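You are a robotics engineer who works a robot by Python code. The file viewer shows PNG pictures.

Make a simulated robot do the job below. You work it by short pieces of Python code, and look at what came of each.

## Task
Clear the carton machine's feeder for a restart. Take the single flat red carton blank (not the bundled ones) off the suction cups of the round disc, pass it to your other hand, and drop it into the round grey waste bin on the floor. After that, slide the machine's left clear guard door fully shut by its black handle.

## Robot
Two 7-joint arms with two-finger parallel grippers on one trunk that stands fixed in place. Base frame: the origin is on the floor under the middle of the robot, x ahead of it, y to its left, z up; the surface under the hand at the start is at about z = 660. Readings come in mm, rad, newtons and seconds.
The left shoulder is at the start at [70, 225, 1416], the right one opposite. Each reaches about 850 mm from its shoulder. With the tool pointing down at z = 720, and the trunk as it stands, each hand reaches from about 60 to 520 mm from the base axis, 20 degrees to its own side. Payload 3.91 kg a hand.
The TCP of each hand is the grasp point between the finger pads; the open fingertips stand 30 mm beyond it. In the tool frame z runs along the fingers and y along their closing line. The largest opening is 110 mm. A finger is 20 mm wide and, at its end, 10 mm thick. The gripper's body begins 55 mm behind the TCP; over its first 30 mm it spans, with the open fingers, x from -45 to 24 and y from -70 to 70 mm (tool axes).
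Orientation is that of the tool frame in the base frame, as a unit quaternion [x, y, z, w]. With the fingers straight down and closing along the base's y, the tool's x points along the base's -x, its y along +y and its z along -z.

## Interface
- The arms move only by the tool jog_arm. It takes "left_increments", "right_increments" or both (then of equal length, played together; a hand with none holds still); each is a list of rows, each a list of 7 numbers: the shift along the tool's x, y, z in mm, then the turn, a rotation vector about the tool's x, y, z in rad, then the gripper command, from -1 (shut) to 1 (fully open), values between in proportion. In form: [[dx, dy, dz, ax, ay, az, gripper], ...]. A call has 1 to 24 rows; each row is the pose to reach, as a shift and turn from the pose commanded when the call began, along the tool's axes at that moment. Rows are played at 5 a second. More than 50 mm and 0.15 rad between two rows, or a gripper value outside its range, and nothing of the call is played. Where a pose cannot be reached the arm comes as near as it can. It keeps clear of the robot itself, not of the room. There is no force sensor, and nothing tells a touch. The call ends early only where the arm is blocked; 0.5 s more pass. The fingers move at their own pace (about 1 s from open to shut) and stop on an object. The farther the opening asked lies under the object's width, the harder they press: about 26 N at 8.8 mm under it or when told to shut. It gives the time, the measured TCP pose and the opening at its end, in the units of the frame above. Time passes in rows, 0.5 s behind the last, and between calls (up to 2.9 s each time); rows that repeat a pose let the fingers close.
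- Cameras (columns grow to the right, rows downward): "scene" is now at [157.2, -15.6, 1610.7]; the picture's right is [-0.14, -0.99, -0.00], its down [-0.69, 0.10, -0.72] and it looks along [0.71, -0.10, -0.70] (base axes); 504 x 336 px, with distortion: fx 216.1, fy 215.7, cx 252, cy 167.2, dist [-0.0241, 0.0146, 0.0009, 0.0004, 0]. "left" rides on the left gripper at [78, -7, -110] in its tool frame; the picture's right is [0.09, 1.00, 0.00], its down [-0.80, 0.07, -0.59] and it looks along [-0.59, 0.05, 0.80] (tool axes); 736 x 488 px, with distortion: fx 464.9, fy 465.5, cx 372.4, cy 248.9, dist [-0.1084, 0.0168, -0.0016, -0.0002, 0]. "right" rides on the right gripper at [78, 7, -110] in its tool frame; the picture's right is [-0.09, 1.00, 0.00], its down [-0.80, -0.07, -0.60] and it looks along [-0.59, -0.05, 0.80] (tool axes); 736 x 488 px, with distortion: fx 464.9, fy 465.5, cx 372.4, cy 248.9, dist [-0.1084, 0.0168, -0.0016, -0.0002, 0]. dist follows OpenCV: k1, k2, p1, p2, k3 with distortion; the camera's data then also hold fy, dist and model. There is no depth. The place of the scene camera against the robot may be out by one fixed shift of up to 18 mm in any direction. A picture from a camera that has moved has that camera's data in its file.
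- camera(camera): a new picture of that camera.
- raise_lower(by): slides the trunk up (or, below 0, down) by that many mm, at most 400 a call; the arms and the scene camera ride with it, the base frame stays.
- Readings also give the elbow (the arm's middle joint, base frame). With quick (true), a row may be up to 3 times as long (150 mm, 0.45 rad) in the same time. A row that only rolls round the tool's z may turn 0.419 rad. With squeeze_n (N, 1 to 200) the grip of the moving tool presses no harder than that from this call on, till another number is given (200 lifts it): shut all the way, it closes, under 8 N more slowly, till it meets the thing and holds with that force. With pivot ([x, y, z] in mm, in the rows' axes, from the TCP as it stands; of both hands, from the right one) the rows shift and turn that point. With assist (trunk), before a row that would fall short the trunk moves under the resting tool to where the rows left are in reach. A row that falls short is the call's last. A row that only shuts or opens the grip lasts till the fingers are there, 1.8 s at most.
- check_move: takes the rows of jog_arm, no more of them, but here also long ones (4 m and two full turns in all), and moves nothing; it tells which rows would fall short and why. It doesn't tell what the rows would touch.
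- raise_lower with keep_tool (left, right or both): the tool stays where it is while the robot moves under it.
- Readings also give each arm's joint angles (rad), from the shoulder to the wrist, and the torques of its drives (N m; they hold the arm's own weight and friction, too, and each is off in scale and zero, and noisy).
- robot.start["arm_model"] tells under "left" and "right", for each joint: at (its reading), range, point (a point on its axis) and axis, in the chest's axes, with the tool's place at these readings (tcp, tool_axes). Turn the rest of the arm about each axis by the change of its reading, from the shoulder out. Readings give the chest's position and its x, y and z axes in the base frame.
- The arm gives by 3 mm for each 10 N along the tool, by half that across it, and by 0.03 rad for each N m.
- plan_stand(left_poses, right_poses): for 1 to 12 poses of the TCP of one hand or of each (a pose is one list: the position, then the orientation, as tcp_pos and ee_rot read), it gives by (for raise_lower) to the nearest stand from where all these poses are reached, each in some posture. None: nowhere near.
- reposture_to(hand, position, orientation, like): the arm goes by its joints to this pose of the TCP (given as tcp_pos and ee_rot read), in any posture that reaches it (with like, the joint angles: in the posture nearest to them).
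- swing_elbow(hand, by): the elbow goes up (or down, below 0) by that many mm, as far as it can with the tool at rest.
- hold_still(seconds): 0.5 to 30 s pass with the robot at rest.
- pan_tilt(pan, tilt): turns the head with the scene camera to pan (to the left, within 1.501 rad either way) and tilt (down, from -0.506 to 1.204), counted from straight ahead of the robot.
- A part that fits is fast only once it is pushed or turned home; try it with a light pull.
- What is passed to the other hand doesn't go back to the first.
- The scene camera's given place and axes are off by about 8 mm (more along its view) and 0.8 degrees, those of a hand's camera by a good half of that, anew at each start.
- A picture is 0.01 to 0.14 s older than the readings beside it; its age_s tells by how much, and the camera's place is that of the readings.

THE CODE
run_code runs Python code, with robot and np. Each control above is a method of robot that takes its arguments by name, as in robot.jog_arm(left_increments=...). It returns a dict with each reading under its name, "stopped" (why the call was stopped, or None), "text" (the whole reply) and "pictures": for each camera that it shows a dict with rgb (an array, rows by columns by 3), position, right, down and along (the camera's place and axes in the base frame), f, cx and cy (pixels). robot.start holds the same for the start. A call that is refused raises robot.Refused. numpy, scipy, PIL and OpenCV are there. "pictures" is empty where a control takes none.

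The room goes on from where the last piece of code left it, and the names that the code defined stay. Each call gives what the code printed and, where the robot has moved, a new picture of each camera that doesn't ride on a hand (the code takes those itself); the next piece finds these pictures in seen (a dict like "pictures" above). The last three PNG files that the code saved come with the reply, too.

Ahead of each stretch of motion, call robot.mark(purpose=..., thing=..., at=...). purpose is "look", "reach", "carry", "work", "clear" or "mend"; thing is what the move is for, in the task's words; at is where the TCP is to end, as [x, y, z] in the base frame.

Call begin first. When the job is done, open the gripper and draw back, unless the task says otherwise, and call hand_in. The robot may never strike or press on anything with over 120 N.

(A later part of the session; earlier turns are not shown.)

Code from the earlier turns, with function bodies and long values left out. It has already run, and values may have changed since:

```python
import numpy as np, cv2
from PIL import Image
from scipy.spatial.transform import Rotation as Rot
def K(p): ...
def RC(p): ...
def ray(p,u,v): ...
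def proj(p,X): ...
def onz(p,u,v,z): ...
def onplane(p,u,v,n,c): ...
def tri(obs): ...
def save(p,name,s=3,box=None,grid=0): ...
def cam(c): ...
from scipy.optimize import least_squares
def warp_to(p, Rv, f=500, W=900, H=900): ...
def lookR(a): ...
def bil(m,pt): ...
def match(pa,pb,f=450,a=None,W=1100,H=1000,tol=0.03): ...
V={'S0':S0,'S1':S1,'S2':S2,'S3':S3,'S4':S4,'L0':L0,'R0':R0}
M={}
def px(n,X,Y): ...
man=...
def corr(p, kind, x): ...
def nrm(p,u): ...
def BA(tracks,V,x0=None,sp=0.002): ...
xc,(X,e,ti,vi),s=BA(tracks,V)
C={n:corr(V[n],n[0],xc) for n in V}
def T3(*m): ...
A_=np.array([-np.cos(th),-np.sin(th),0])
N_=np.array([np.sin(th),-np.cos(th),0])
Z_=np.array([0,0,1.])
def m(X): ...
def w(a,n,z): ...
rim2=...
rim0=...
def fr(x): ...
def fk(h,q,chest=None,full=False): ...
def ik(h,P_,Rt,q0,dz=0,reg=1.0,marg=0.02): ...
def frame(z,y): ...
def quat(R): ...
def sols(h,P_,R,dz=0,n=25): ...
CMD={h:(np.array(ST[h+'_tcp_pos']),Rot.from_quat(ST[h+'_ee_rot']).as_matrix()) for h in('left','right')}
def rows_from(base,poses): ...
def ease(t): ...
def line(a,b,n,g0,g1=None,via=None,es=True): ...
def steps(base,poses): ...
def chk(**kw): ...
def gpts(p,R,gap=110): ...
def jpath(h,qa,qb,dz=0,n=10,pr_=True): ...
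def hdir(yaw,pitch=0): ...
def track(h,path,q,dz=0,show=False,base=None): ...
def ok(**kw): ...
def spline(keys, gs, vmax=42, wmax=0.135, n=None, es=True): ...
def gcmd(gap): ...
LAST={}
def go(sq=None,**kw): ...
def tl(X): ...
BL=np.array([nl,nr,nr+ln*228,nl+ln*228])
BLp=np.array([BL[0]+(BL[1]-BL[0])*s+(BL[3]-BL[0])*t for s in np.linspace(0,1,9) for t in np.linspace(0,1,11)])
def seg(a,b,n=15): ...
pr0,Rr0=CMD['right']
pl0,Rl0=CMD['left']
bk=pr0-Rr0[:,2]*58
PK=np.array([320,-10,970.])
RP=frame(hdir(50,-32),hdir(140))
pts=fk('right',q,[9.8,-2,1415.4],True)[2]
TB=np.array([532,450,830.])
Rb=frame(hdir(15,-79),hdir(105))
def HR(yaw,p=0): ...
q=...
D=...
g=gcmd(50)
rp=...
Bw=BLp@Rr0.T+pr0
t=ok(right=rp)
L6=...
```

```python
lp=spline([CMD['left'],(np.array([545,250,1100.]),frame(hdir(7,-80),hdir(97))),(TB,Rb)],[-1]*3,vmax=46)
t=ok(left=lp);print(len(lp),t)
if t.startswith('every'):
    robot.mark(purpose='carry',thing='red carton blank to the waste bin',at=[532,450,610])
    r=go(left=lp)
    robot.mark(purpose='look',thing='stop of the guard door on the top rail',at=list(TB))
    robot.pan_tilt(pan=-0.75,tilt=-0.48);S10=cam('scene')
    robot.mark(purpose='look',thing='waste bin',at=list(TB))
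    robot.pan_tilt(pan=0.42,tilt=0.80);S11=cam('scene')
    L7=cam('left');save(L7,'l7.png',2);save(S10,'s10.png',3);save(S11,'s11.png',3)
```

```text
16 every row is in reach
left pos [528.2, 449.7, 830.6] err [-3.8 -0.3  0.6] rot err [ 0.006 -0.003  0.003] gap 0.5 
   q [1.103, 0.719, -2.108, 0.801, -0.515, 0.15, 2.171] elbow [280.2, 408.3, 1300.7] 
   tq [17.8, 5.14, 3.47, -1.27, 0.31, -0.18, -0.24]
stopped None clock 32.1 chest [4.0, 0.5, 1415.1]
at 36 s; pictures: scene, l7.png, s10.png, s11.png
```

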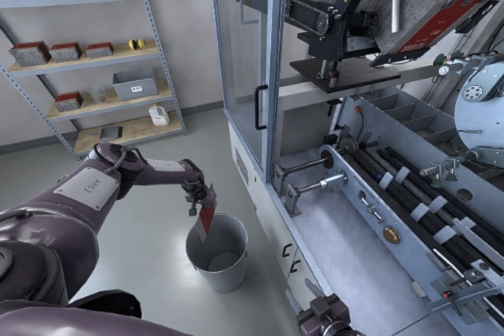

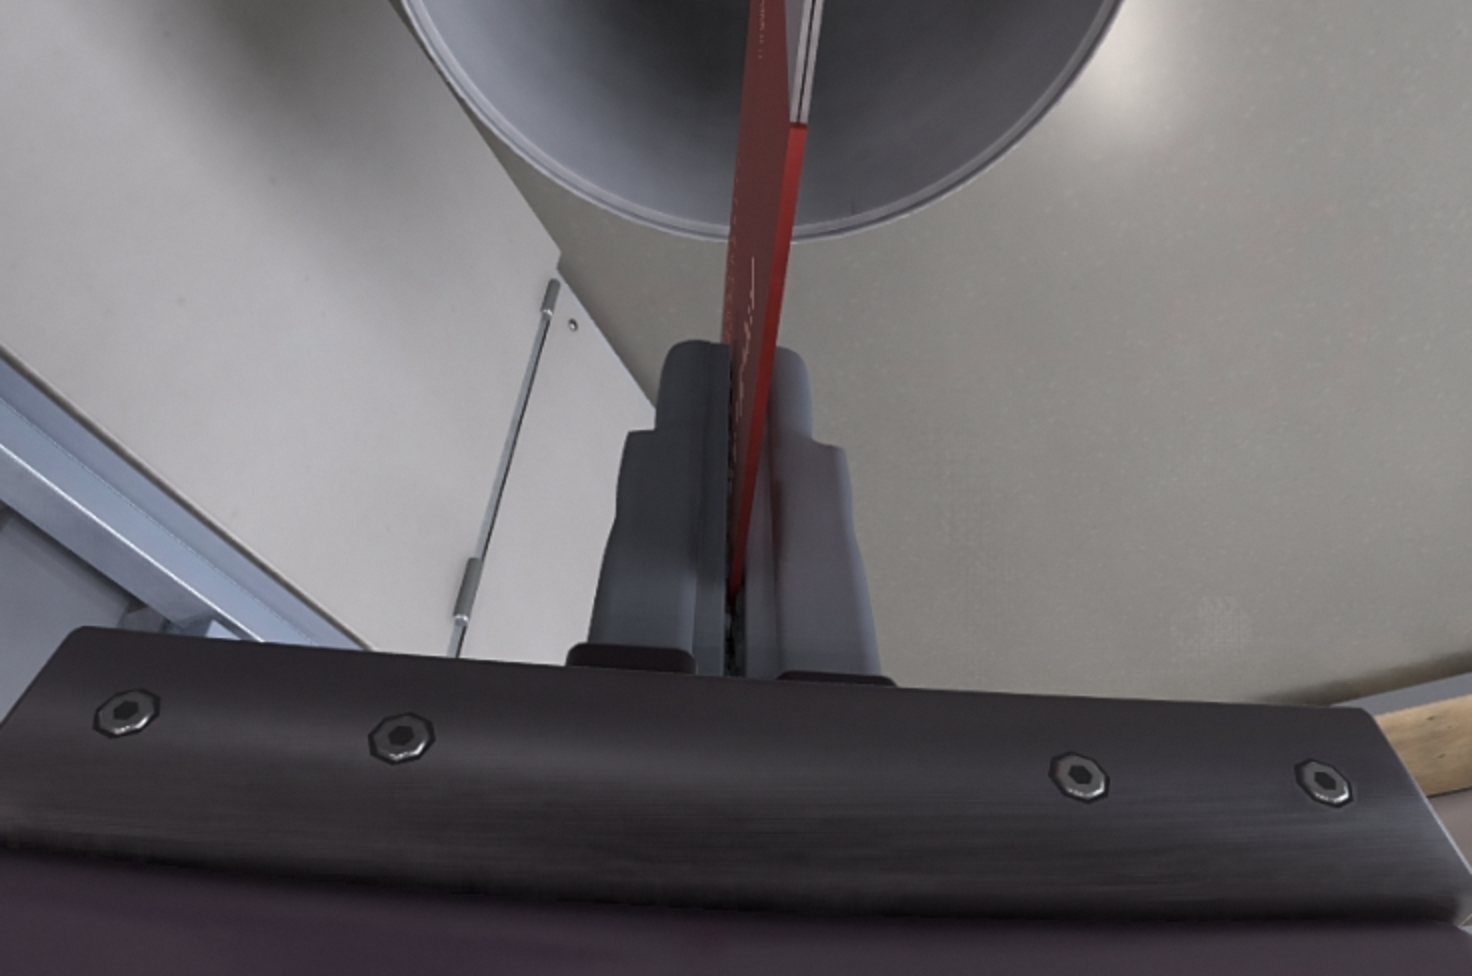

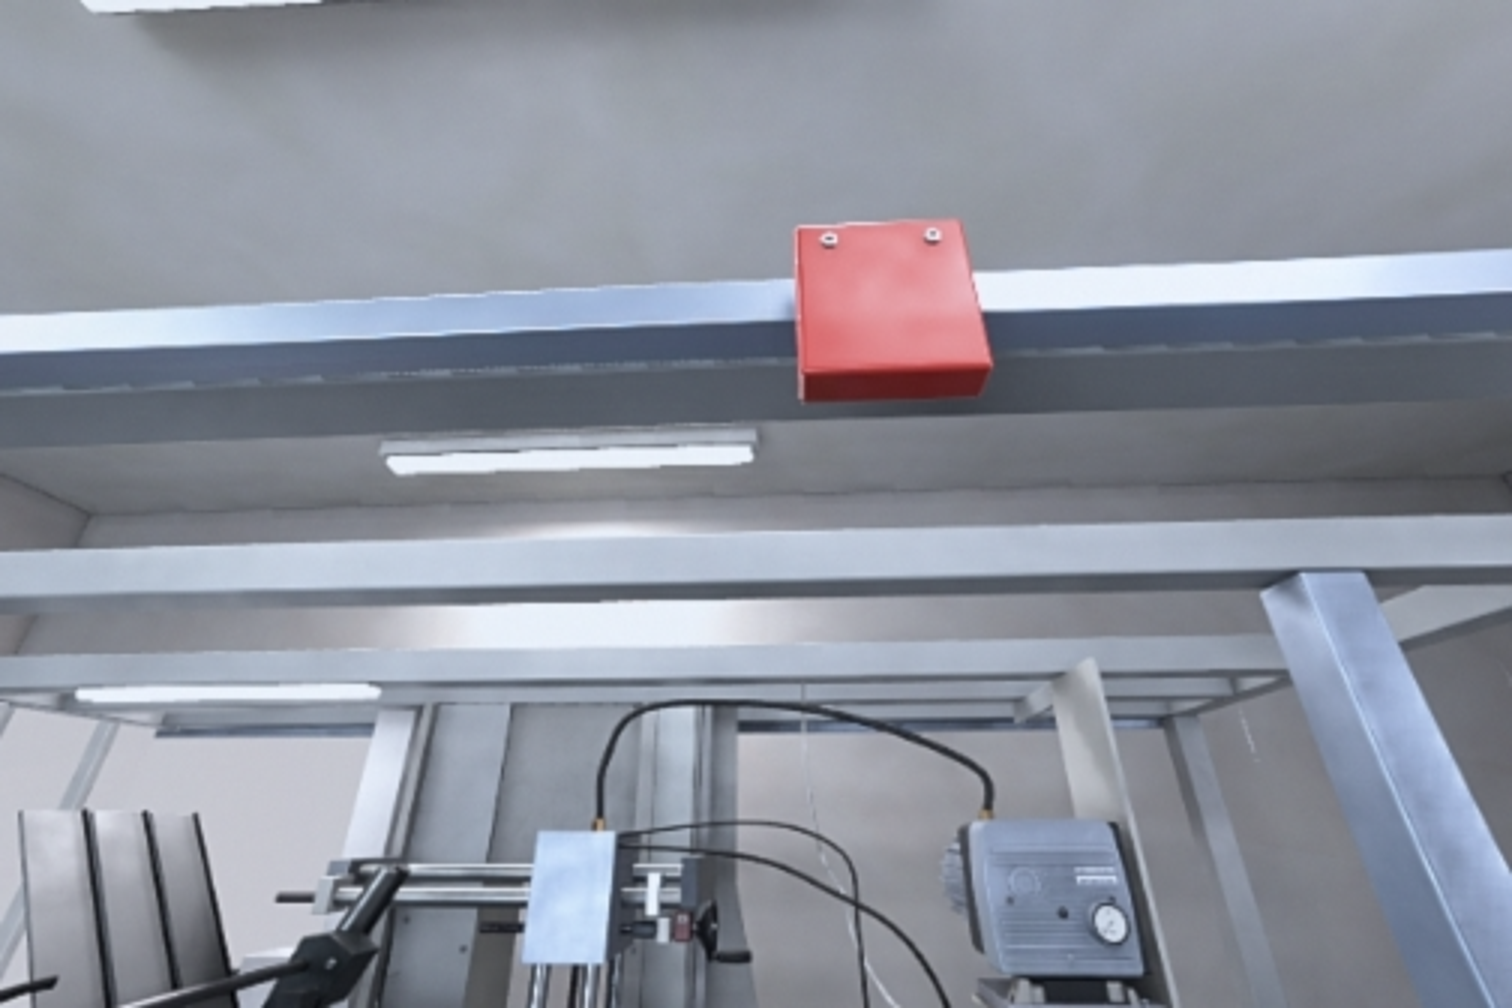

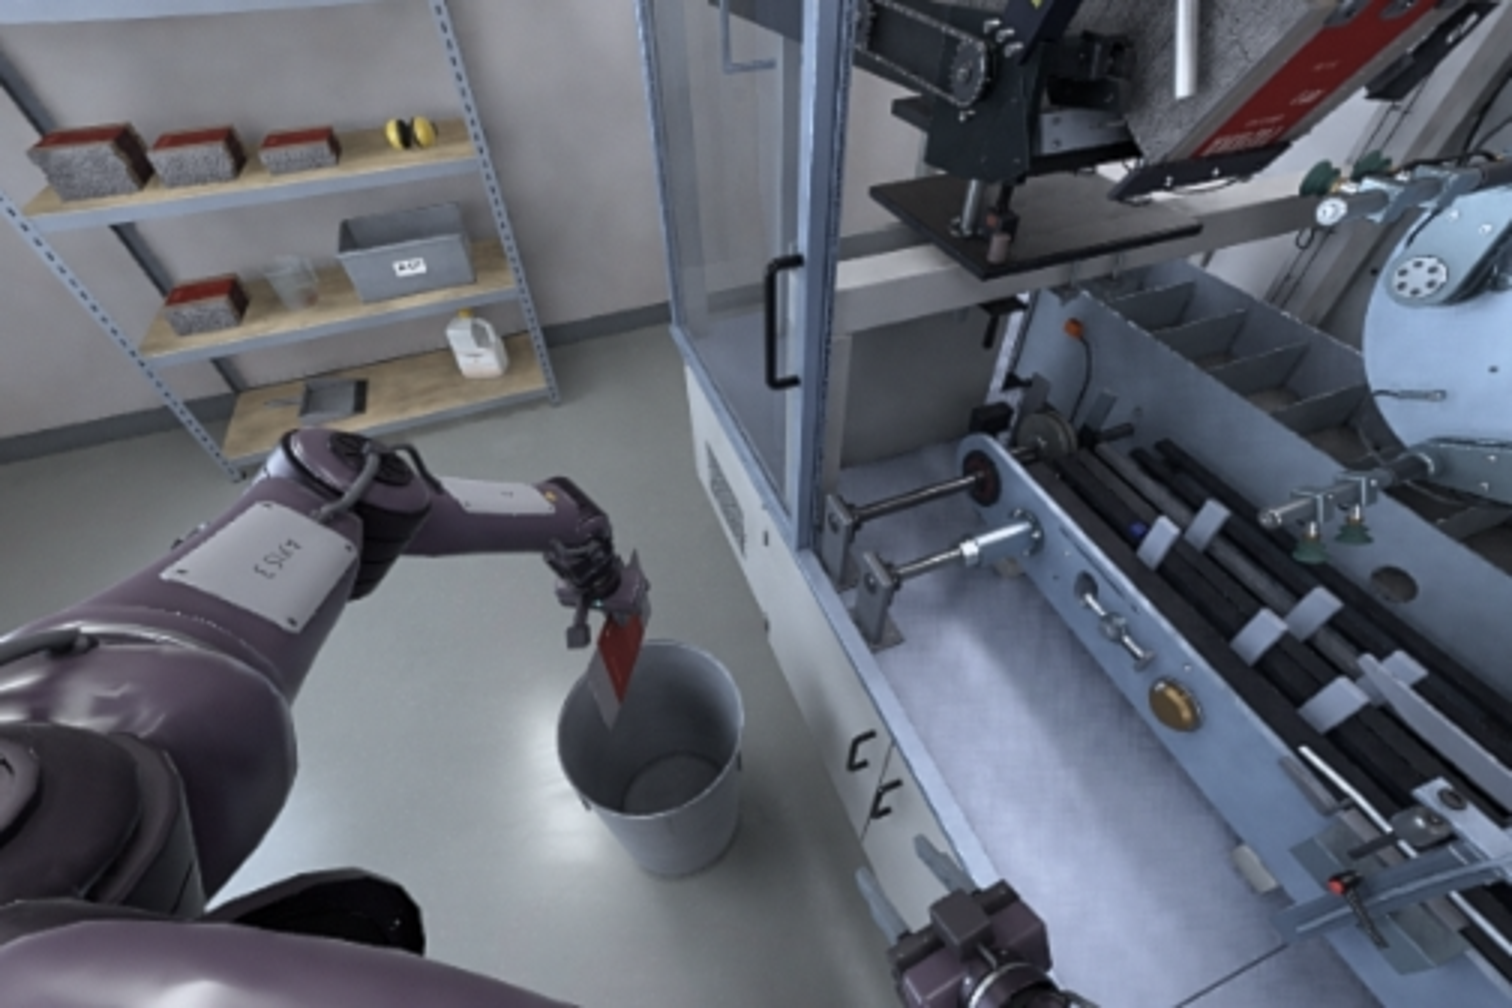

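```python
V.update(L7=L7,S10=S10,S11=S11,L6=L6)
for n in('L7','S10','S11','L6'):C[n]=corr(V[n],n[0],xc)
# more ties for the hand cameras
for a,b in [('S5','S0'),('S5','S4'),('S11','S0'),('S11','S8'),('S10','S4'),('L4','L6'),('L4','L0'),('L4','S8'),('L4','S11'),('L6','S11')]:
    M[a,b]=match(C[a],C[b],tol=0.012,a=(None if a[0]!=b[0] or a[0]=='S' else [0.7,0,-0.7])); print(a,b,len(M[a,b]),end='; ')
tracks=[[(a,ua),(b,ub)] for (a,b),l in M.items() for ua,ub in l]
man2=man+[[('L4',305,453),('L6',240,551),('S11',1269,519),('S2',1183,365),('S8',734,625),('S0',888,430)],
 [('L4',626,308),('L6',616,355),('S9x',0,0)][:2],
 [('L4',384,165),('L6',341,208),('L0',77,232),('S11',1186,667),('S8',762,765)],
 [('R4',961,327),('S5',294,205),('S4',383,692)],
 [('R1',1101,175),('S0',1099,293),('S1',667,544),('S5',892,485)],
 [('R1',1268,217),('S5',722,428),('S1',494,506),('S0',908,220),('S4',757,908)],
 [('R4',28,103),('S8',860,354),('S1',629,417),('S4',912,830)]]
tracks+=[[px(*q) for q in mm] for mm in man2]
xc,(X,e,ti,vi),s=BA(tracks,V,xc)
print();print(xc);print([(n,round(float(np.median(e[vi==i])*216),2)) for i,n in enumerate(V) if (vi==i).any()])
C={n:corr(V[n],n[0],xc) for n in V}
obs=[(C['S2'],160+(x+.5)/8-.5,165+(y+.5)/8-.5) for x,y in rim2]+[(C['S0'],100+(x+.5)/8-.5,240+(y+.5)/8-.5) for x,y in rim0]
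obs+=[(C['L0'],x/2,y/2) for x,y in [(804,10),(830,72),(890,118),(960,133),(1040,108),(1095,58),(1121,5)]]+[(C['L7'],x/2,y/2) for x,y in [(430,5),(490,133),(600,210),(700,240),(830,239),(960,190),(1060,103),(1121,5)]]
s=least_squares(fr,[480,390,450,160]);print('bin',s.x,np.round(s.fun)); BIN=s.x
pL=np.array(LAST['left_tcp_pos']);RLm=Rot.from_quat(LAST['left_ee_rot']).as_matrix()
BLl=(BL@Rr0.T+pr0-pl0)@Rl0;Bw=BLl@RLm.T+pL;print('blank corners',Bw,np.linalg.norm(Bw[:,:2]-BIN[:2],axis=1))
for nn in(355,365,375):print(nn,[np.round(m(onplane(C['S10'],*px('S10',x,y)[1],N_,nn))) for x,y in[(802,372),(992,365)]],[np.round(m(onplane(C['S10'],*px('S10',x,y)[1],N_,nn+25))) for x,y in[(400,337),(1200,305)]])
print('handle low root',m(T3(('S0',452,457),('S2',719,266),('L0',826,574),('L4',1256,575),('L6',1320,668),('S11',799,380),('S8',243,737))[0]))
print('handle low corner',T3(('S0',428,467),('S2',695,272),('L0',876,549),('L4',1315,552),('L6',1388,647),('S11',774,384),('S8',204,757)))
print('handle top corner',T3(('S0',369,350),('S2',680,137),('S11',772,266),('S8',127,640),('L4',1445,800)))
print('door corner',m(T3(('S0',533,617),('S2',741,446),('L0',792,324),('L4',1104,257),('L6',1135,294),('S11',799,549),('S8',358,917))[0]))
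print('door far corner',m(T3(('S0',303,441),('S2',588,225),('S11',673,327),('S8',32,742))[0]))
print('door top / red tab',m(T3(('S4',138,270),('R4',1115,557))[0]),m(T3(('S4',115,317),('R4',1141,530))[0]))
```

```text
S5 S0 292; S5 S4 169; S11 S0 219; S11 S8 79; S10 S4 72; L4 L6 117; L4 L0 22; L4 S8 24; L4 S11 17; L6 S11 12; 
[ 0.001  0.015 -0.013  4.702  6.555 -4.058 -8.384  2.326 -8.636 -0.011
 -0.005 -0.002  0.369 -1.186 -2.302 -0.002 -0.001 -0.002 -0.732 -1.555
  4.889]
[('S0', 0.1), ('S1', 0.1), ('S2', 0.11), ('S3', 0.09), ('S4', 0.1), ('L0', 0.17), ('R0', 0.28), ('S5', 0.08), ('R1', 0.07), ('L4', 0.12), ('S8', 0.12), ('R4', 0.3), ('S10', 0.16), ('S11', 0.12), ('L6', 0.11)]
bin [535.46  458.179 467.698 172.101] [-1. -2.  2. -0.  2. -2. -0.  2. -0. -4. -1.  5.  4.  2. -1. -3. -1.  1.
  2.  3.  0.  3.  1. -2. -3. -2. -3. -1.  1. -0. -1.  0. -3. -2.  0.  2.
  0. -7.  6.  3.  1. -0.  0. -0. -1.]
blank corners [[417.123 422.126 853.129]
 [414.232 420.488 686.615]
 [634.701 478.515 683.384]
 [637.592 480.153 849.897]] [123.707 126.952 101.303 104.469]
355 [array([ -28.,  355., 1921.]), array([  56.,  355., 1921.])] [array([-244.,  380., 1977.]), array([ 176.,  380., 1975.])]
365 [array([ -28.,  365., 1929.]), array([  60.,  365., 1929.])] [array([-253.,  390., 1986.]), array([ 184.,  390., 1984.])]
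375 [array([ -28.,  375., 1937.]), array([  64.,  375., 1937.])] [array([-261.,  400., 1996.]), array([ 192.,  400., 1994.])]
handle low root [-826.797  381.72  1049.954]
handle low corner (array([ 831.038,  337.462, 1053.252]), [1.9, 1.7, 1.9, 0.7, 1.6, 1.7, 2.9])
handle top corner (array([ 825.044,  335.451, 1229.388]), [1.6, 3.6, 1.7, 4.0, 3.1])
door corner [-813.683  385.955  683.344]
door far corner [-1654.261   381.196   680.305]
door top / red tab [-819.765  387.311 1982.095] [-835.799  379.694 1938.103]
at 36 s; pictures: none, as the robot has not moved
```

```python
robot.mark(purpose='carry',thing='red carton blank into the waste bin',at=[530,450,595])
before={h:np.array(LAST[h+'_tcp_pos']) for h in CMD}
r=robot.raise_lower(by=-235);LAST.update(r);print(r['text'])
for h in CMD:
    print(h,np.array(r[h+'_tcp_pos'])-before[h]);CMD[h]=(CMD[h][0]+np.array([0,0,-235.]),CMD[h][1])
L8=cam('left');S12=cam('scene');save(L8,'l8.png',2);save(S12,'s12.png',3)
```

```text
clock: 39.2
left_tcp_pos: [527.8, 450.0, 596.6]
left_ee_rot: [-0.128, 0.987, 0.01, 0.097]
left_finger_gap: 0.5
left_joint angles: [1.11, 0.709, -2.143, 0.792, -0.497, 0.164, 2.196]
left_joint torques: [17.04, 4.01, 3.34, -1.75, 0.5, -0.05, -0.16]
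left_elbow: [278.4, 406.0, 1067.4]
right_tcp_pos: [321.0, -6.7, 736.7]
right_ee_rot: [-0.369, 0.792, 0.203, 0.442]
right_finger_gap: 49.7
right_joint angles: [-0.066, 0.824, -1.119, 2.032, 0.188, -0.309, 0.37]
right_joint torques: [3.1, 2.13, 2.51, 8.84, 0.58, 0.79, -0.01]
right_elbow: [64.7, -434.1, 965.2]
trunk travel left (down, up): [-676.0, 264.0]
chest position: [3.5, 1.5, 1183.3]
chest axes: [[1.0, 0.0, -0.0029], [0.0, 1.0, -0.0008], [0.0029, 0.0008, 1.0]]
head pan, tilt: [0.421, 0.799]
left [  -0.4    0.3 -234. ]
right [   1.1    0.5 -235.4]
at 39 s; pictures: scene, l8.png, s12.png
```

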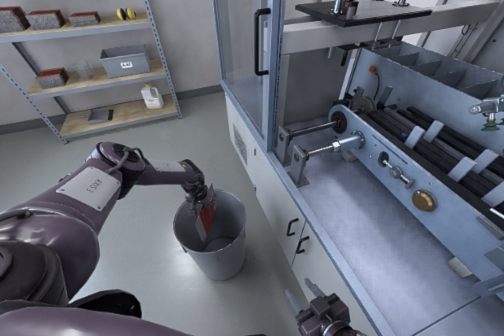

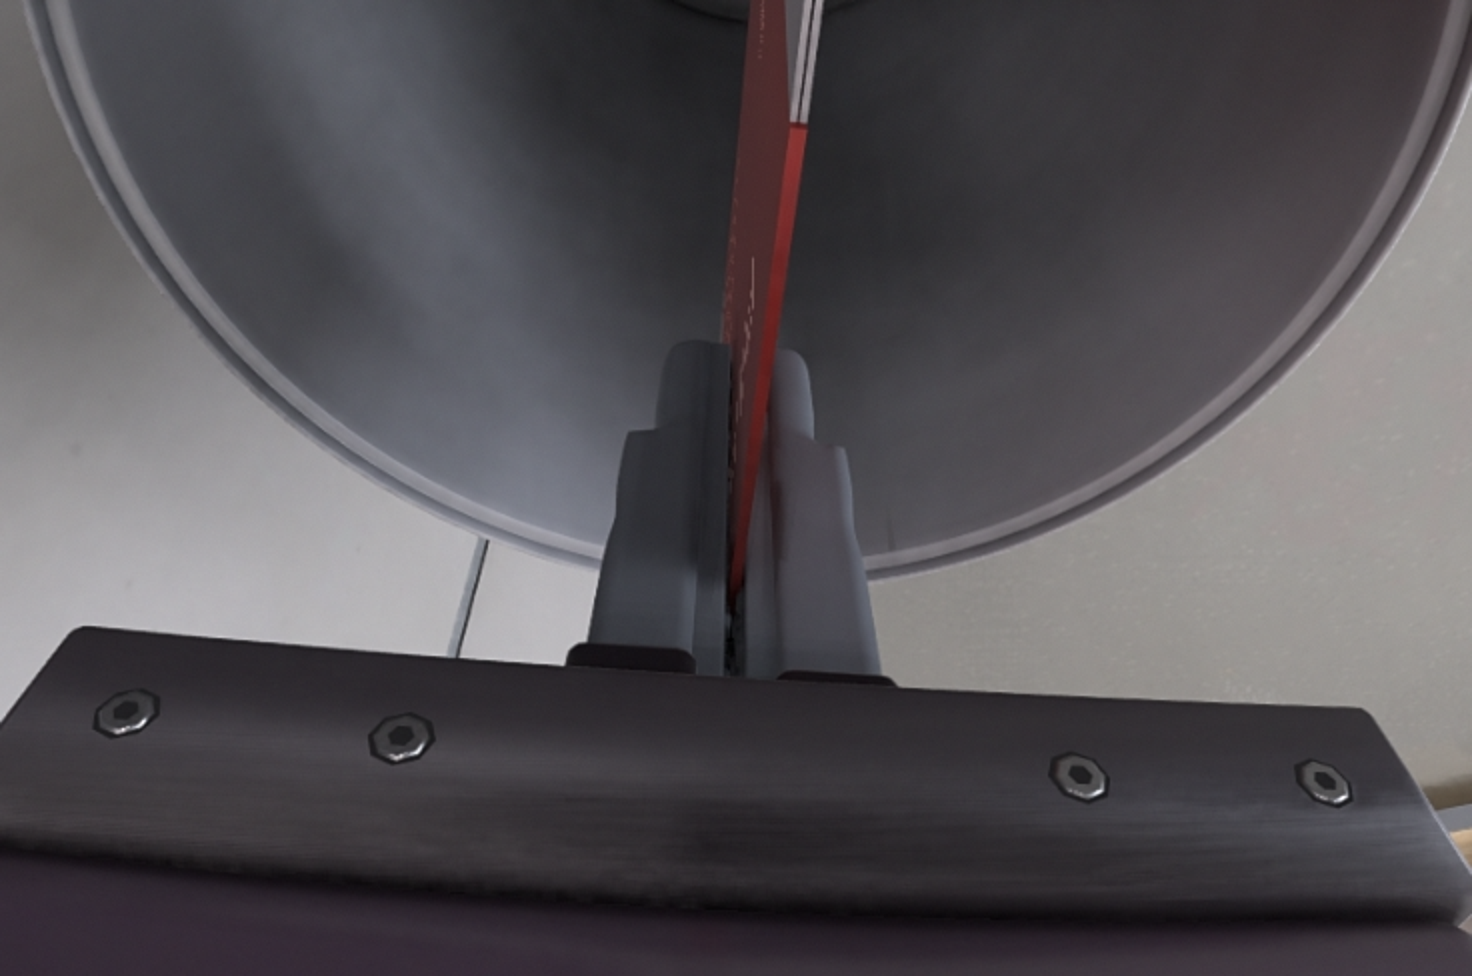

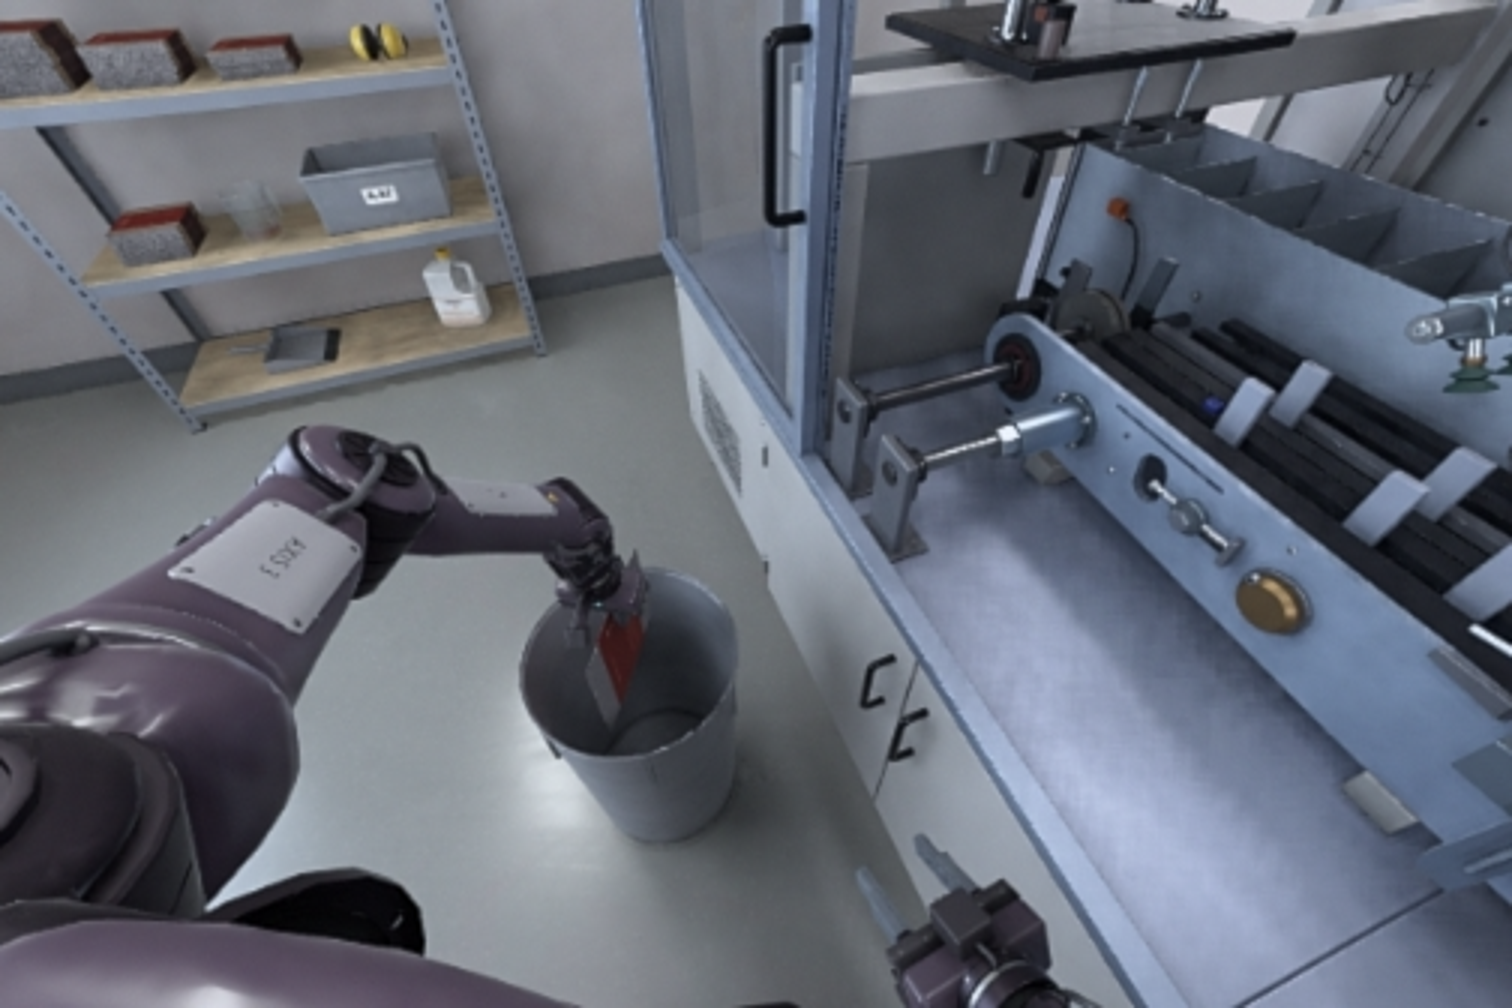

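```python
robot.mark(purpose='clear',thing='red carton blank, dropped into the waste bin',at=list(CMD['left'][0]))
r=go(left=[(*CMD['left'],gcmd(50))])
L9=cam('left');S13=cam('scene');save(L9,'l9.png',2);save(S13,'s13.png',8,(150,160,280,300))
```

```text
left pos [528.2, 449.8, 596.1] err [-3.8 -0.2  1.1] rot err [ 0.007 -0.001  0.001] gap 50.3 
   q [1.107, 0.703, -2.142, 0.784, -0.499, 0.173, 2.194] elbow [279.8, 406.5, 1066.6] 
   tq [17.1, 5.04, 2.95, -1.4, 0.47, -0.15, -0.16]
stopped None clock 40.1 chest [3.6, 1.5, 1183.2]
at 40 s; pictures: scene, l9.png, s13.png
```

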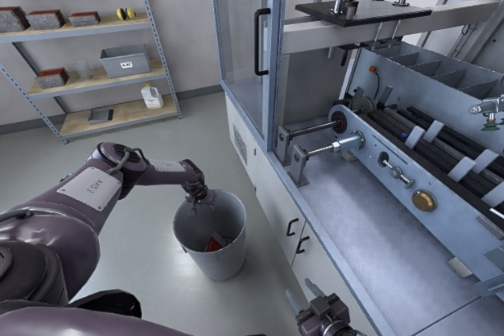

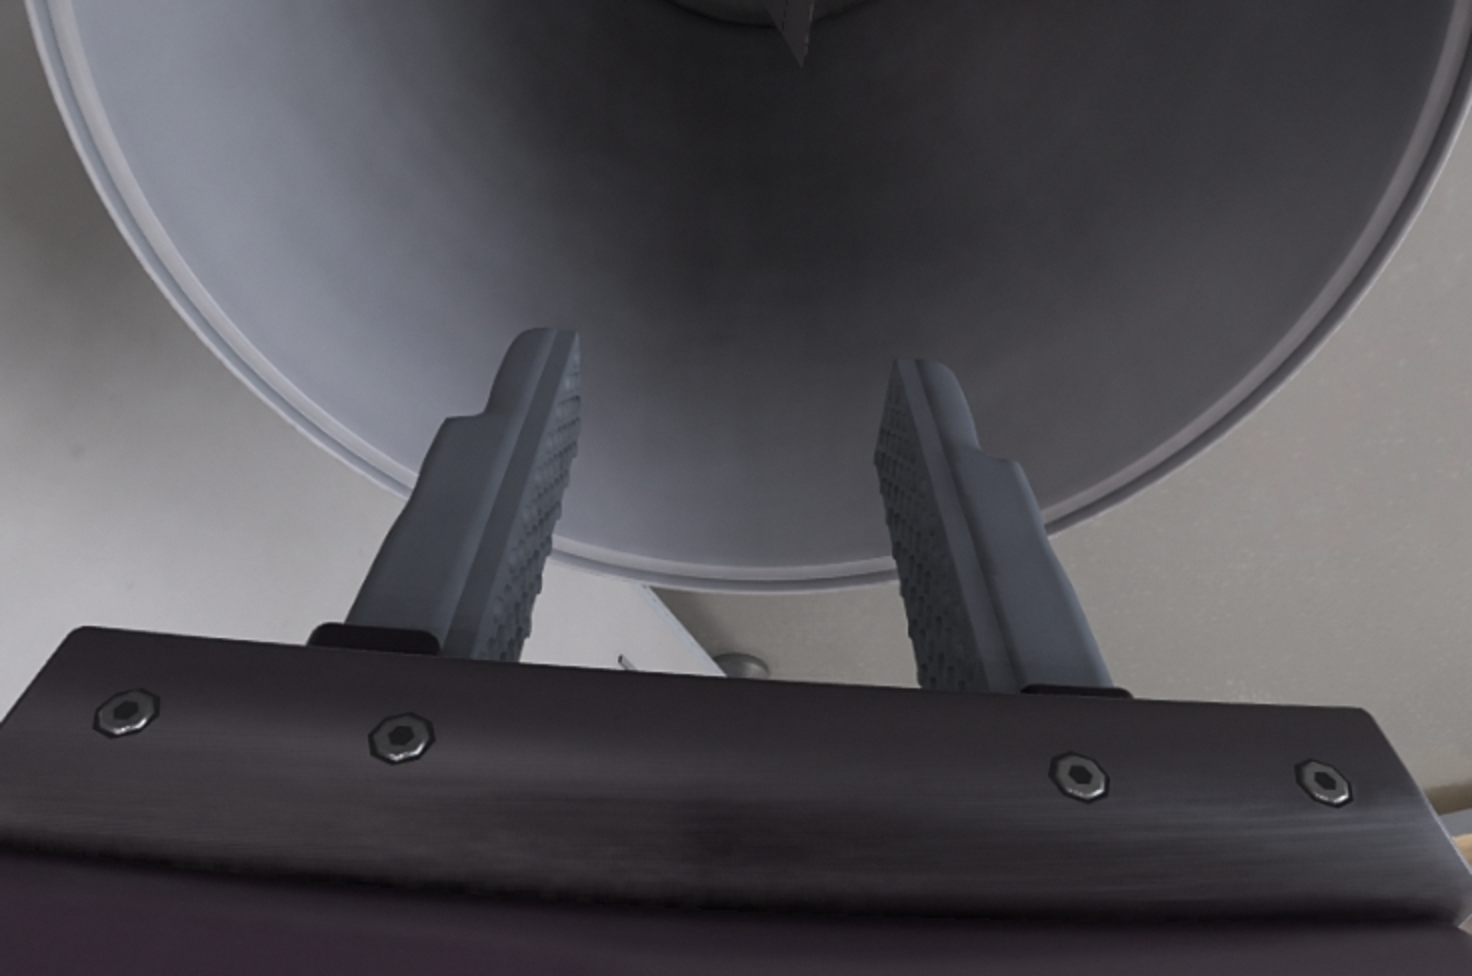

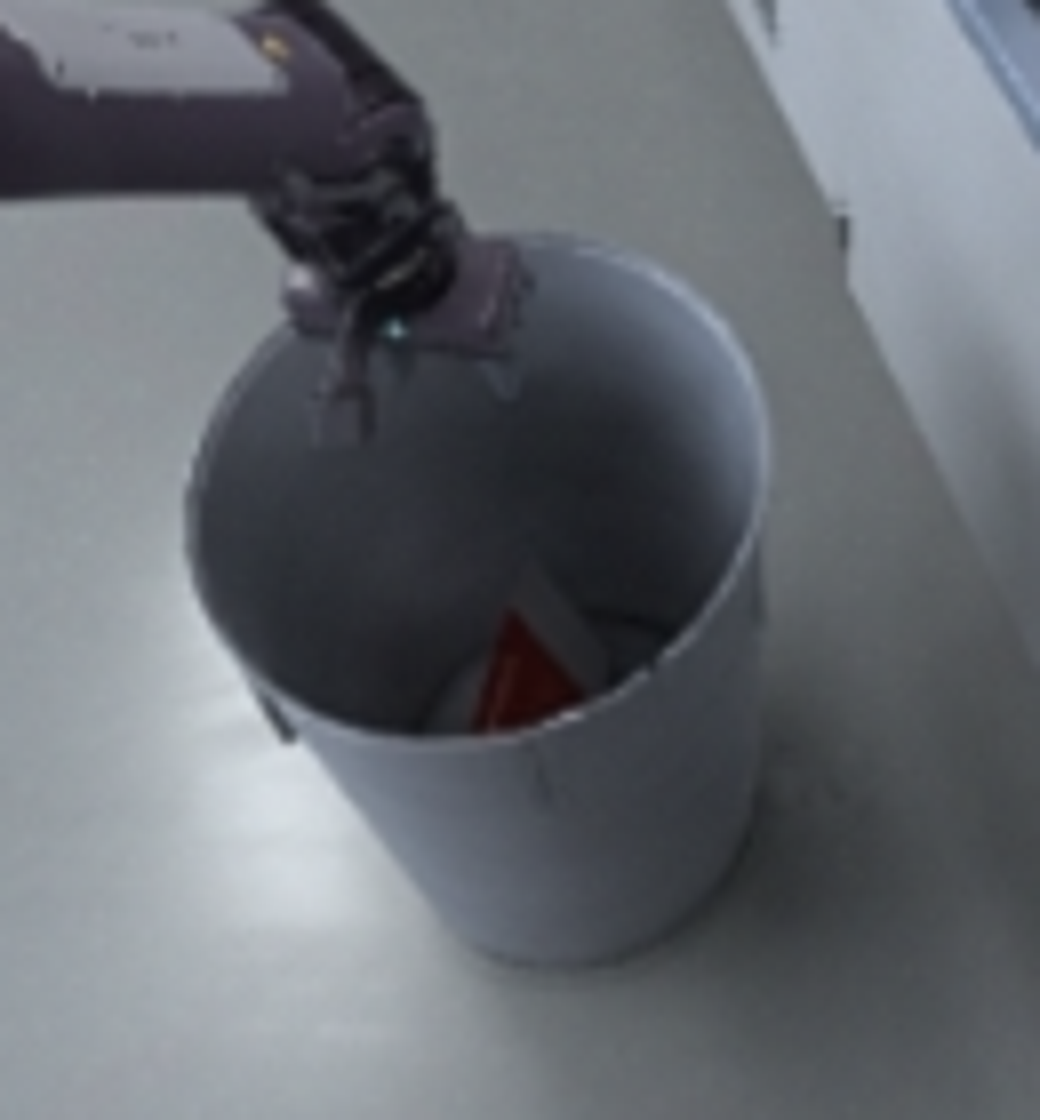

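```python
V['S12']=S13;C['S12']=corr(S13,'S',xc)
print('low corner',T3(('S0',428,467),('S2',695,272),('L0',876,549),('L4',1315,552),('L6',1388,647),('S11',774,384),('S8',204,757),('S12',773,221)))
print('top corner',T3(('S0',369,350),('S2',680,137),('S11',772,266),('S8',127,640),('L4',1445,800),('S12',771,39)))
# rectified top views of the rail plane z=682 for several pictures
def rect(p,z,a0=-1000,a1=300,n0=330,n1=480,s=1):
    aa,nn=np.meshgrid(np.arange(a0,a1,1/s),np.arange(n1,n0,-1/s))
    X=aa[...,None]*A_+nn[...,None]*N_+z*Z_
    uv=proj(p,X.reshape(-1,3)).reshape(*aa.shape,2).astype(np.float32)
    dep=(X-p['position'])@RC(p).T;bad=(dep[...,2]<100)|(np.hypot(dep[...,0],dep[...,1])/np.maximum(dep[...,2],1)>1.6)
    im=cv2.remap(p['rgb'],uv[...,0],uv[...,1],cv2.INTER_CUBIC);im[bad]=0;return im
ims=[]
for n in['S0','S2','S11','S12','L0','R0']:
    im=rect(C[n],682);g=cv2.cvtColor(im,cv2.COLOR_RGB2GRAY).astype(float);out=[]
    for a in range(-750,200,100):
        pr1=g[:,a+1000-25:a+1000+25].mean(1);d=np.abs(np.gradient(cv2.GaussianBlur(pr1[:,None],(1,0),0,sigmaY=1.2)[:,0]))
        if pr1[50:120].min()<5: continue
        i=85+np.argmax(d[85:112]);j=45+np.argmax(d[45:75]);out.append((a,480-int(i),480-int(j)))
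    print(n,out)
    cv2.putText(im,n,(5,20),0,0.6,(255,255,0),1);cv2.line(im,(0,95),(1300,95),(255,0,0),1);ims.append(im)
Image.fromarray(np.vstack(ims)).save('a.png')
```

```text
low corner (array([ 832.246,  338.112, 1051.895]), [1.7, 1.5, 1.7, 0.2, 2.3, 1.7, 3.1, 2.0])
top corner (array([ 825.471,  335.808, 1229.135]), [1.7, 3.6, 1.7, 4.0, 3.0, 0.5])
S0 [(-750, 373, 411), (-650, 373, 411), (-550, 373, 411), (-450, 380, 411), (-350, 381, 411), (-250, 382, 412), (-150, 382, 412), (-50, 383, 413), (50, 383, 413)]
S2 [(-750, 371, 411), (-650, 371, 411), (-550, 372, 411), (-450, 379, 411), (-350, 381, 412), (-250, 381, 412), (-150, 382, 412), (-50, 383, 413), (50, 383, 413)]
S11 [(-750, 371, 411), (-650, 371, 411), (-550, 379, 411), (-450, 380, 411), (-350, 381, 411), (-250, 381, 412), (-150, 369, 432)]
S12 [(-750, 369, 410), (-650, 369, 411), (-550, 369, 410), (-450, 379, 410), (-350, 380, 411), (-250, 381, 412), (-150, 381, 412)]
L0 [(-750, 380, 412), (-650, 380, 412), (-550, 380, 411), (-450, 381, 411)]
R0 [(-750, 381, 420), (-650, 382, 414), (-550, 382, 414), (-450, 383, 414), (-350, 383, 415), (-250, 384, 416)]
at 40 s; pictures: a.png
```

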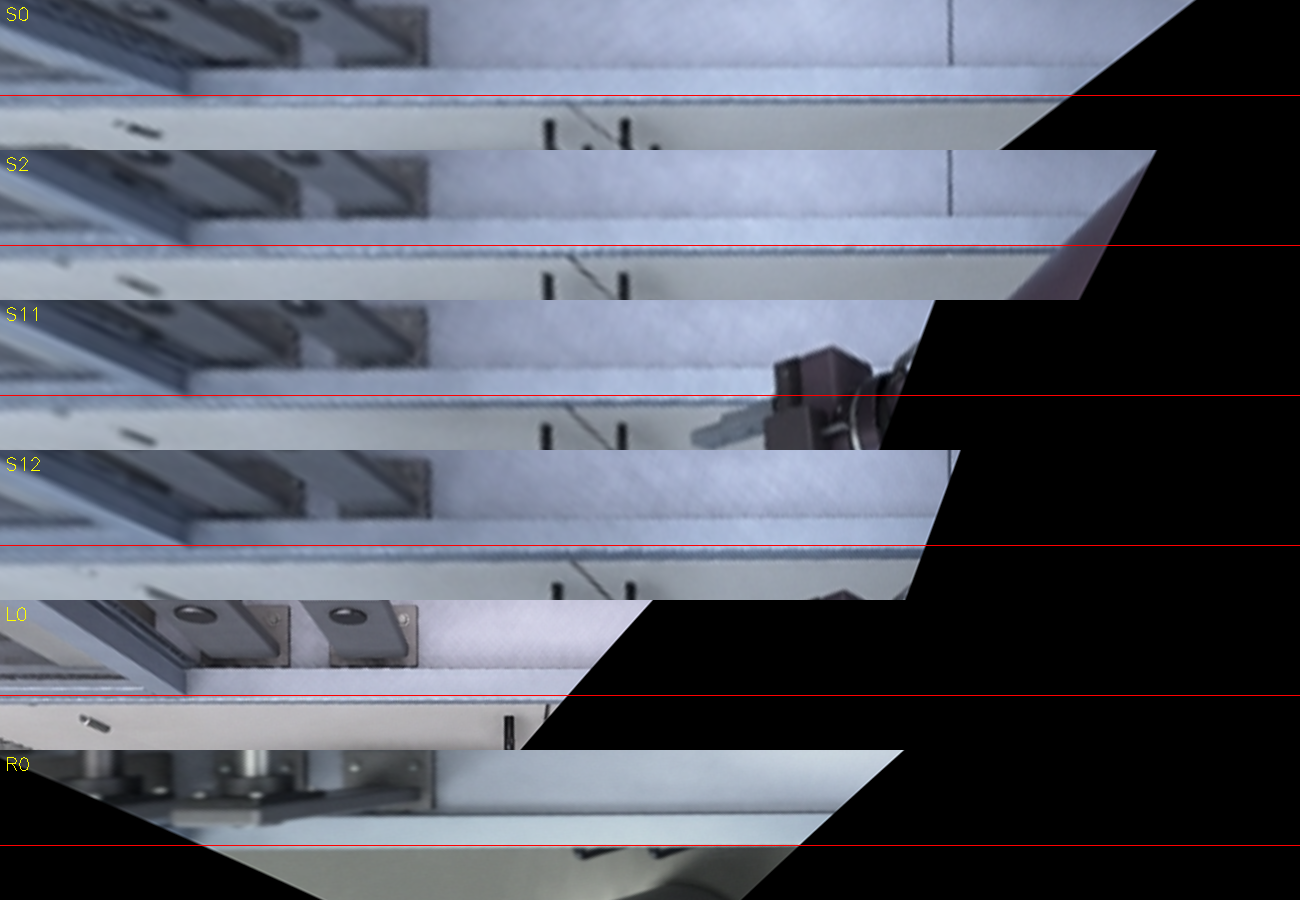

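```python
BAR=np.array([829,337,1141.]);SD=A_+0.004*N_;SD/=np.linalg.norm(SD)
Y0,Y1=-20,-85
def onbar(bar,yaw,d=10): return (bar-d*hdir(yaw),HR(yaw))
HP=onbar(BAR,Y0,95)
lp=spline([CMD['left'],(np.array([590,440,880.]),frame(hdir(0,-48),hdir(90))),HP],[gcmd(50),gcmd(48),gcmd(46)],vmax=46,wmax=0.14)
print(len(lp),steps(CMD['left'],lp),[round(max(m(x)[1] for x in gpts(p,R,50))) for p,R,g in lp])
sl=[(*onbar(BAR+SD*s_,Y0+(Y1-Y0)*min(1,s_/800)),0) for s_ in [0,120,240,360,480,600,700,780,820,850]]
t=ok(left=lp[-1::-2][::-1]+sl);print(t);t2=ok(left=lp);print(t2)
if t.startswith('every') and t2.startswith('every'):
    robot.mark(purpose='reach',thing='black handle of the left guard door',at=list(onbar(BAR,Y0)[0]))
    r=go(left=lp)
    L10=cam('left');S14=cam('scene');save(L10,'l10.png',2);save(S14,'s14.png',3)
```

```text
15 (np.float64(42.703952074500066), 0.1299453535543811) [132, 133, 133, 135, 138, 142, 148, 155, 172, 193, 215, 239, 263, 287, 300]
every row is in reach
every row is in reach
left pos [735.3, 371.2, 1145.1] err [-4.4  1.7  4.1] rot err [-0.004 -0.002 -0.001] gap 46.4 
   q [1.707, 1.178, -1.887, 1.414, 0.195, 0.112, 1.653] elbow [202.1, 494.5, 1194.3] 
   tq [17.32, -1.12, 9.62, 0.6, 2.29, -0.22, -0.27]
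stopped None clock 43.9 chest [3.5, 1.5, 1183.6]
at 44 s; pictures: scene, l10.png, s14.png
```

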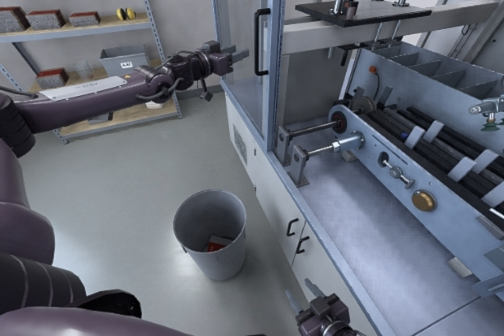

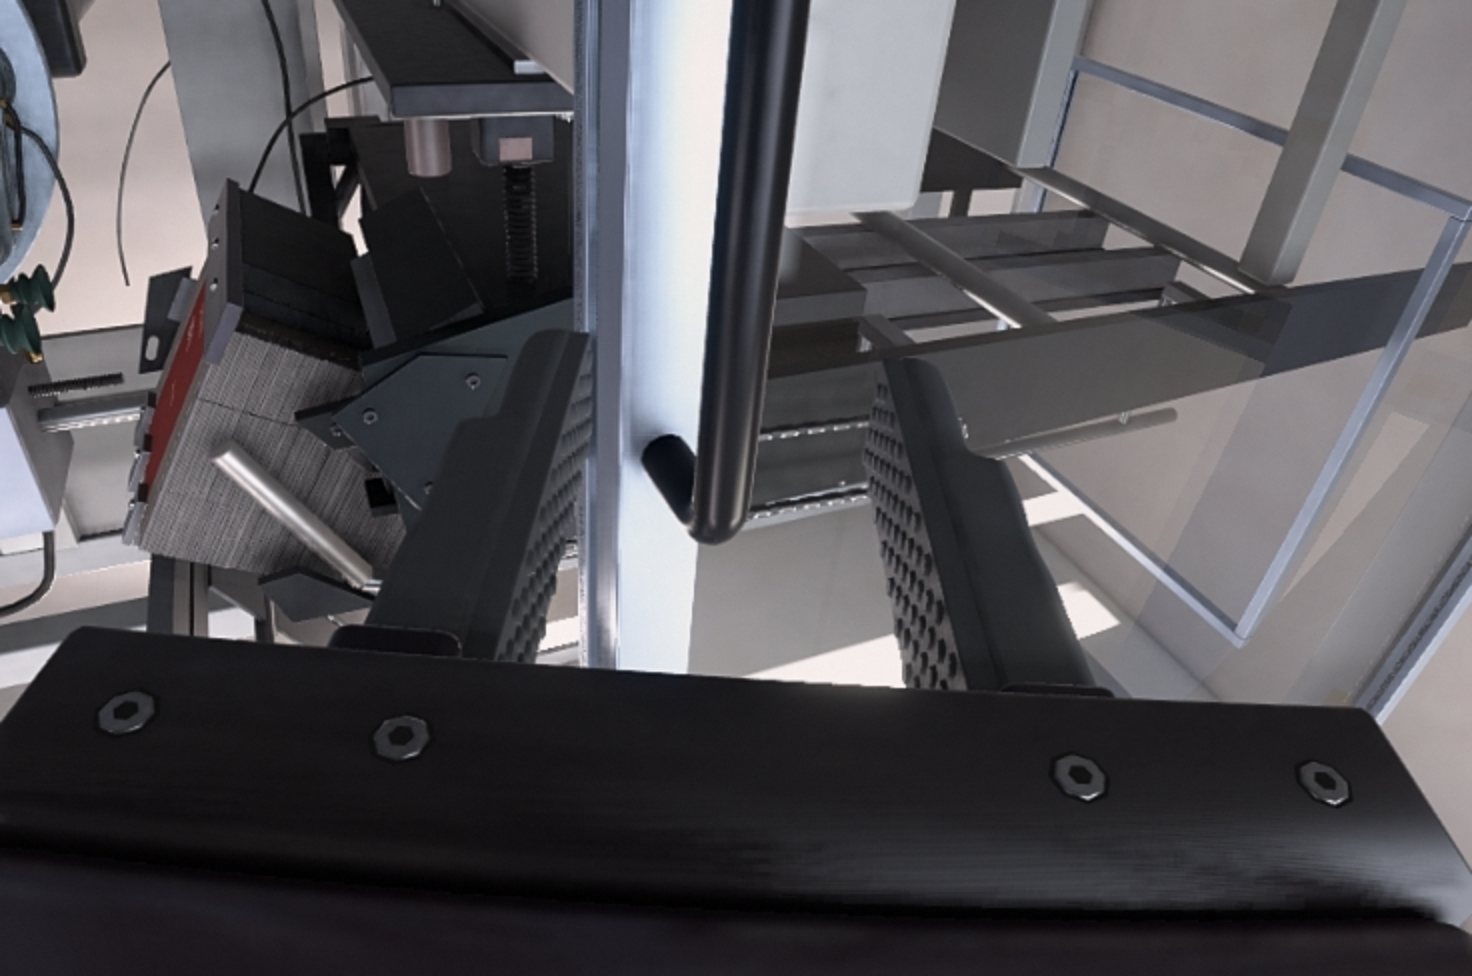

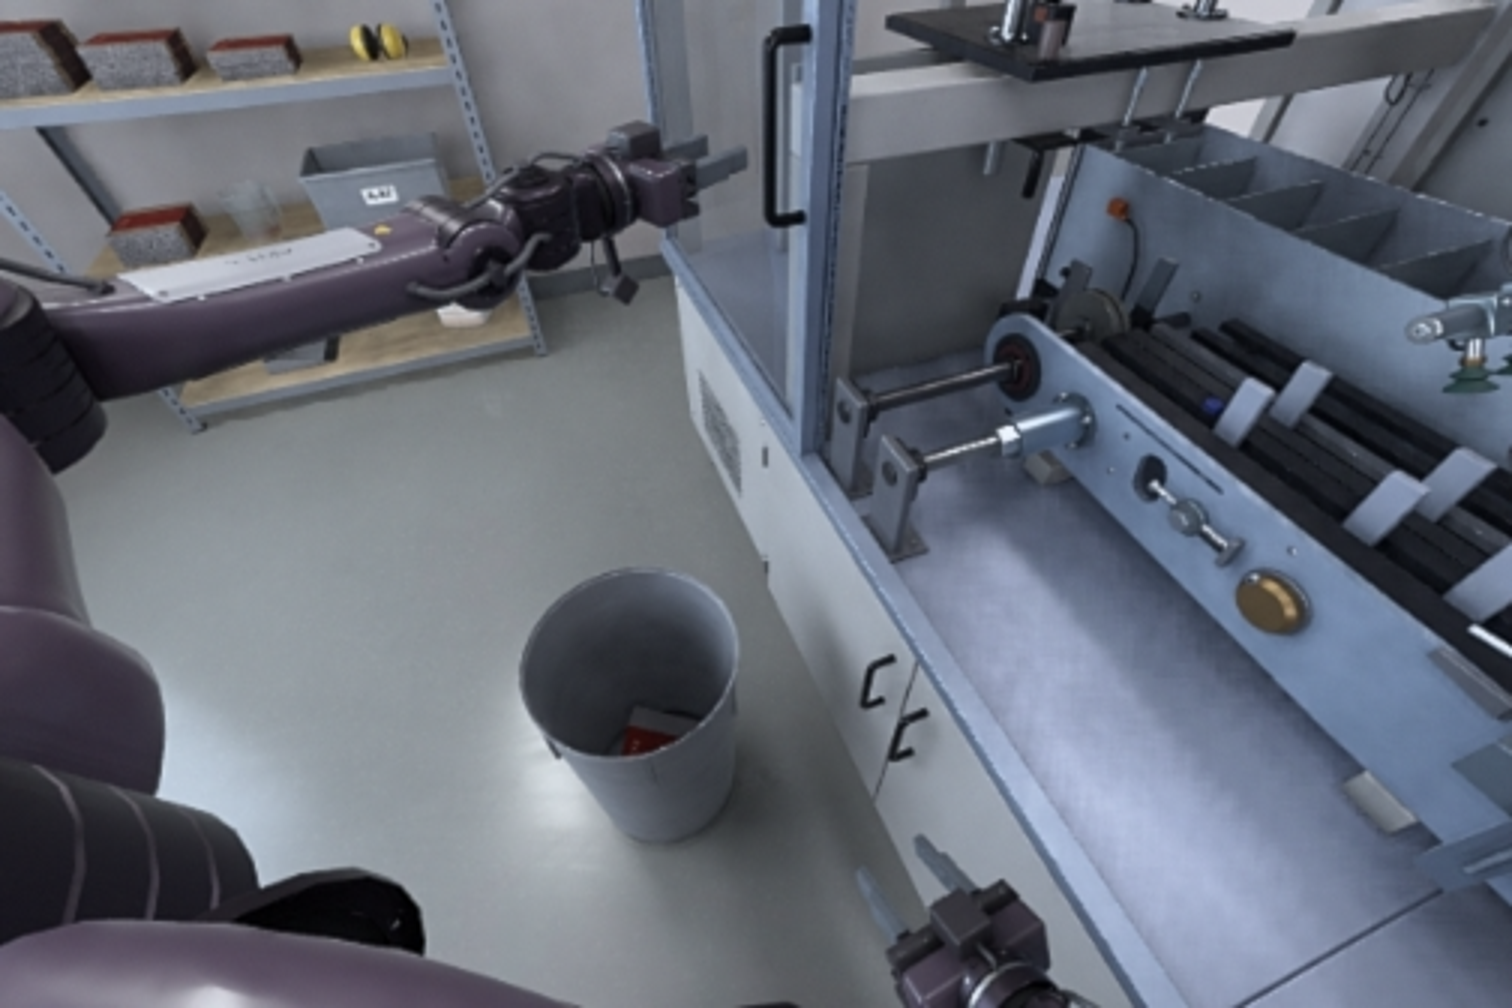

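```python
V['L10']=L10;C['L10']=corr(L10,'L',xc);V['S14']=S14;C['S14']=corr(S14,'S',xc)
pL=np.array(LAST['left_tcp_pos']);RLm=Rot.from_quat(LAST['left_ee_rot']).as_matrix()
Xt,rs=T3(('S8',127,640),('S11',772,266),('S14',771,39),('L10',717,515),('L4',1445,800));print(Xt,rs,(Xt-pL)@RLm)
Xr,rs=T3(('S11',799,261),('S14',806,33),('L10',663,452),('S8',170,611));print('root',Xr,m(Xr),rs,(Xr-pL)@RLm)
print('fingertips pred',proj(C['L10'],[pL+RLm@np.array(x) for x in[[10,-24,30],[10,24,30]]])*2,'seen (589,335),(884,360)')
for v,(u0,u1) in[(20,(732,810)),(200,(716,784)),(400,(699,759))]:
    zb=(Xt-pL)@RLm[:,2]
    a_=onplane(C['L10'],u0/2,v/2,RLm[:,2],RLm[:,2]@Xt);b_=onplane(C['L10'],u1/2,v/2,RLm[:,2],RLm[:,2]@Xt)
    print(((a_+b_)/2-pL)@RLm,np.linalg.norm(a_-b_))
```

```text
[ 830.234  339.388 1225.651] [3.1, 2.7, 3.0, 1.6, 2.1] [-80.39    2.118 100.229]
root [ 857.122  312.344 1228.634] [-828.942  380.881 1228.634] [1.2, 1.8, 2.2, 1.1] [-83.298 -14.229 134.691]
fingertips pred [[590.131 335.588]
 [874.771 358.234]] seen (589,335),(884,360)
[ 51.006   3.945 100.229] 16.26182287476996
[ 12.239   3.168 100.229] 15.602428013977075
[-40.867   2.645 100.229] 15.646010784895235
at 44 s; pictures: none, as the robot has not moved
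```

```python
p0,Rl=CMD['left'];g=gcmd(38)
HG=p0+Rl@np.array([0,2.5,90])
robot.mark(purpose='reach',thing='black handle of the left guard door',at=list(HG))
ps=[(p0+Rl@np.array(v),Rl,g) for v in([0,1.2,20],[0,2.5,52],[0,2.5,78],[0,2.5,90])]+[(HG,Rl,g),(HG,Rl,-1)]
r=go(left=ps)
L11=cam('left');S15=cam('scene');save(L11,'l11.png',2);save(S15,'s15.png',10,(200,0,300,90))
```

```text
left pos [821.5, 343.0, 1141.5] err [-3.7  1.9  0.5] rot err [ 0.003 -0.002 -0.003] gap 15.7 
   q [1.653, 0.846, -1.885, 1.004, 0.225, 0.182, 1.756] elbow [282.9, 439.0, 1192.1] 
   tq [23.59, -1.81, 9.44, 0.34, 2.6, -0.03, -0.16]
stopped None clock 46.4 chest [5.1, 1.7, 1178.5]
at 46 s; pictures: scene, l11.png, s15.png
```

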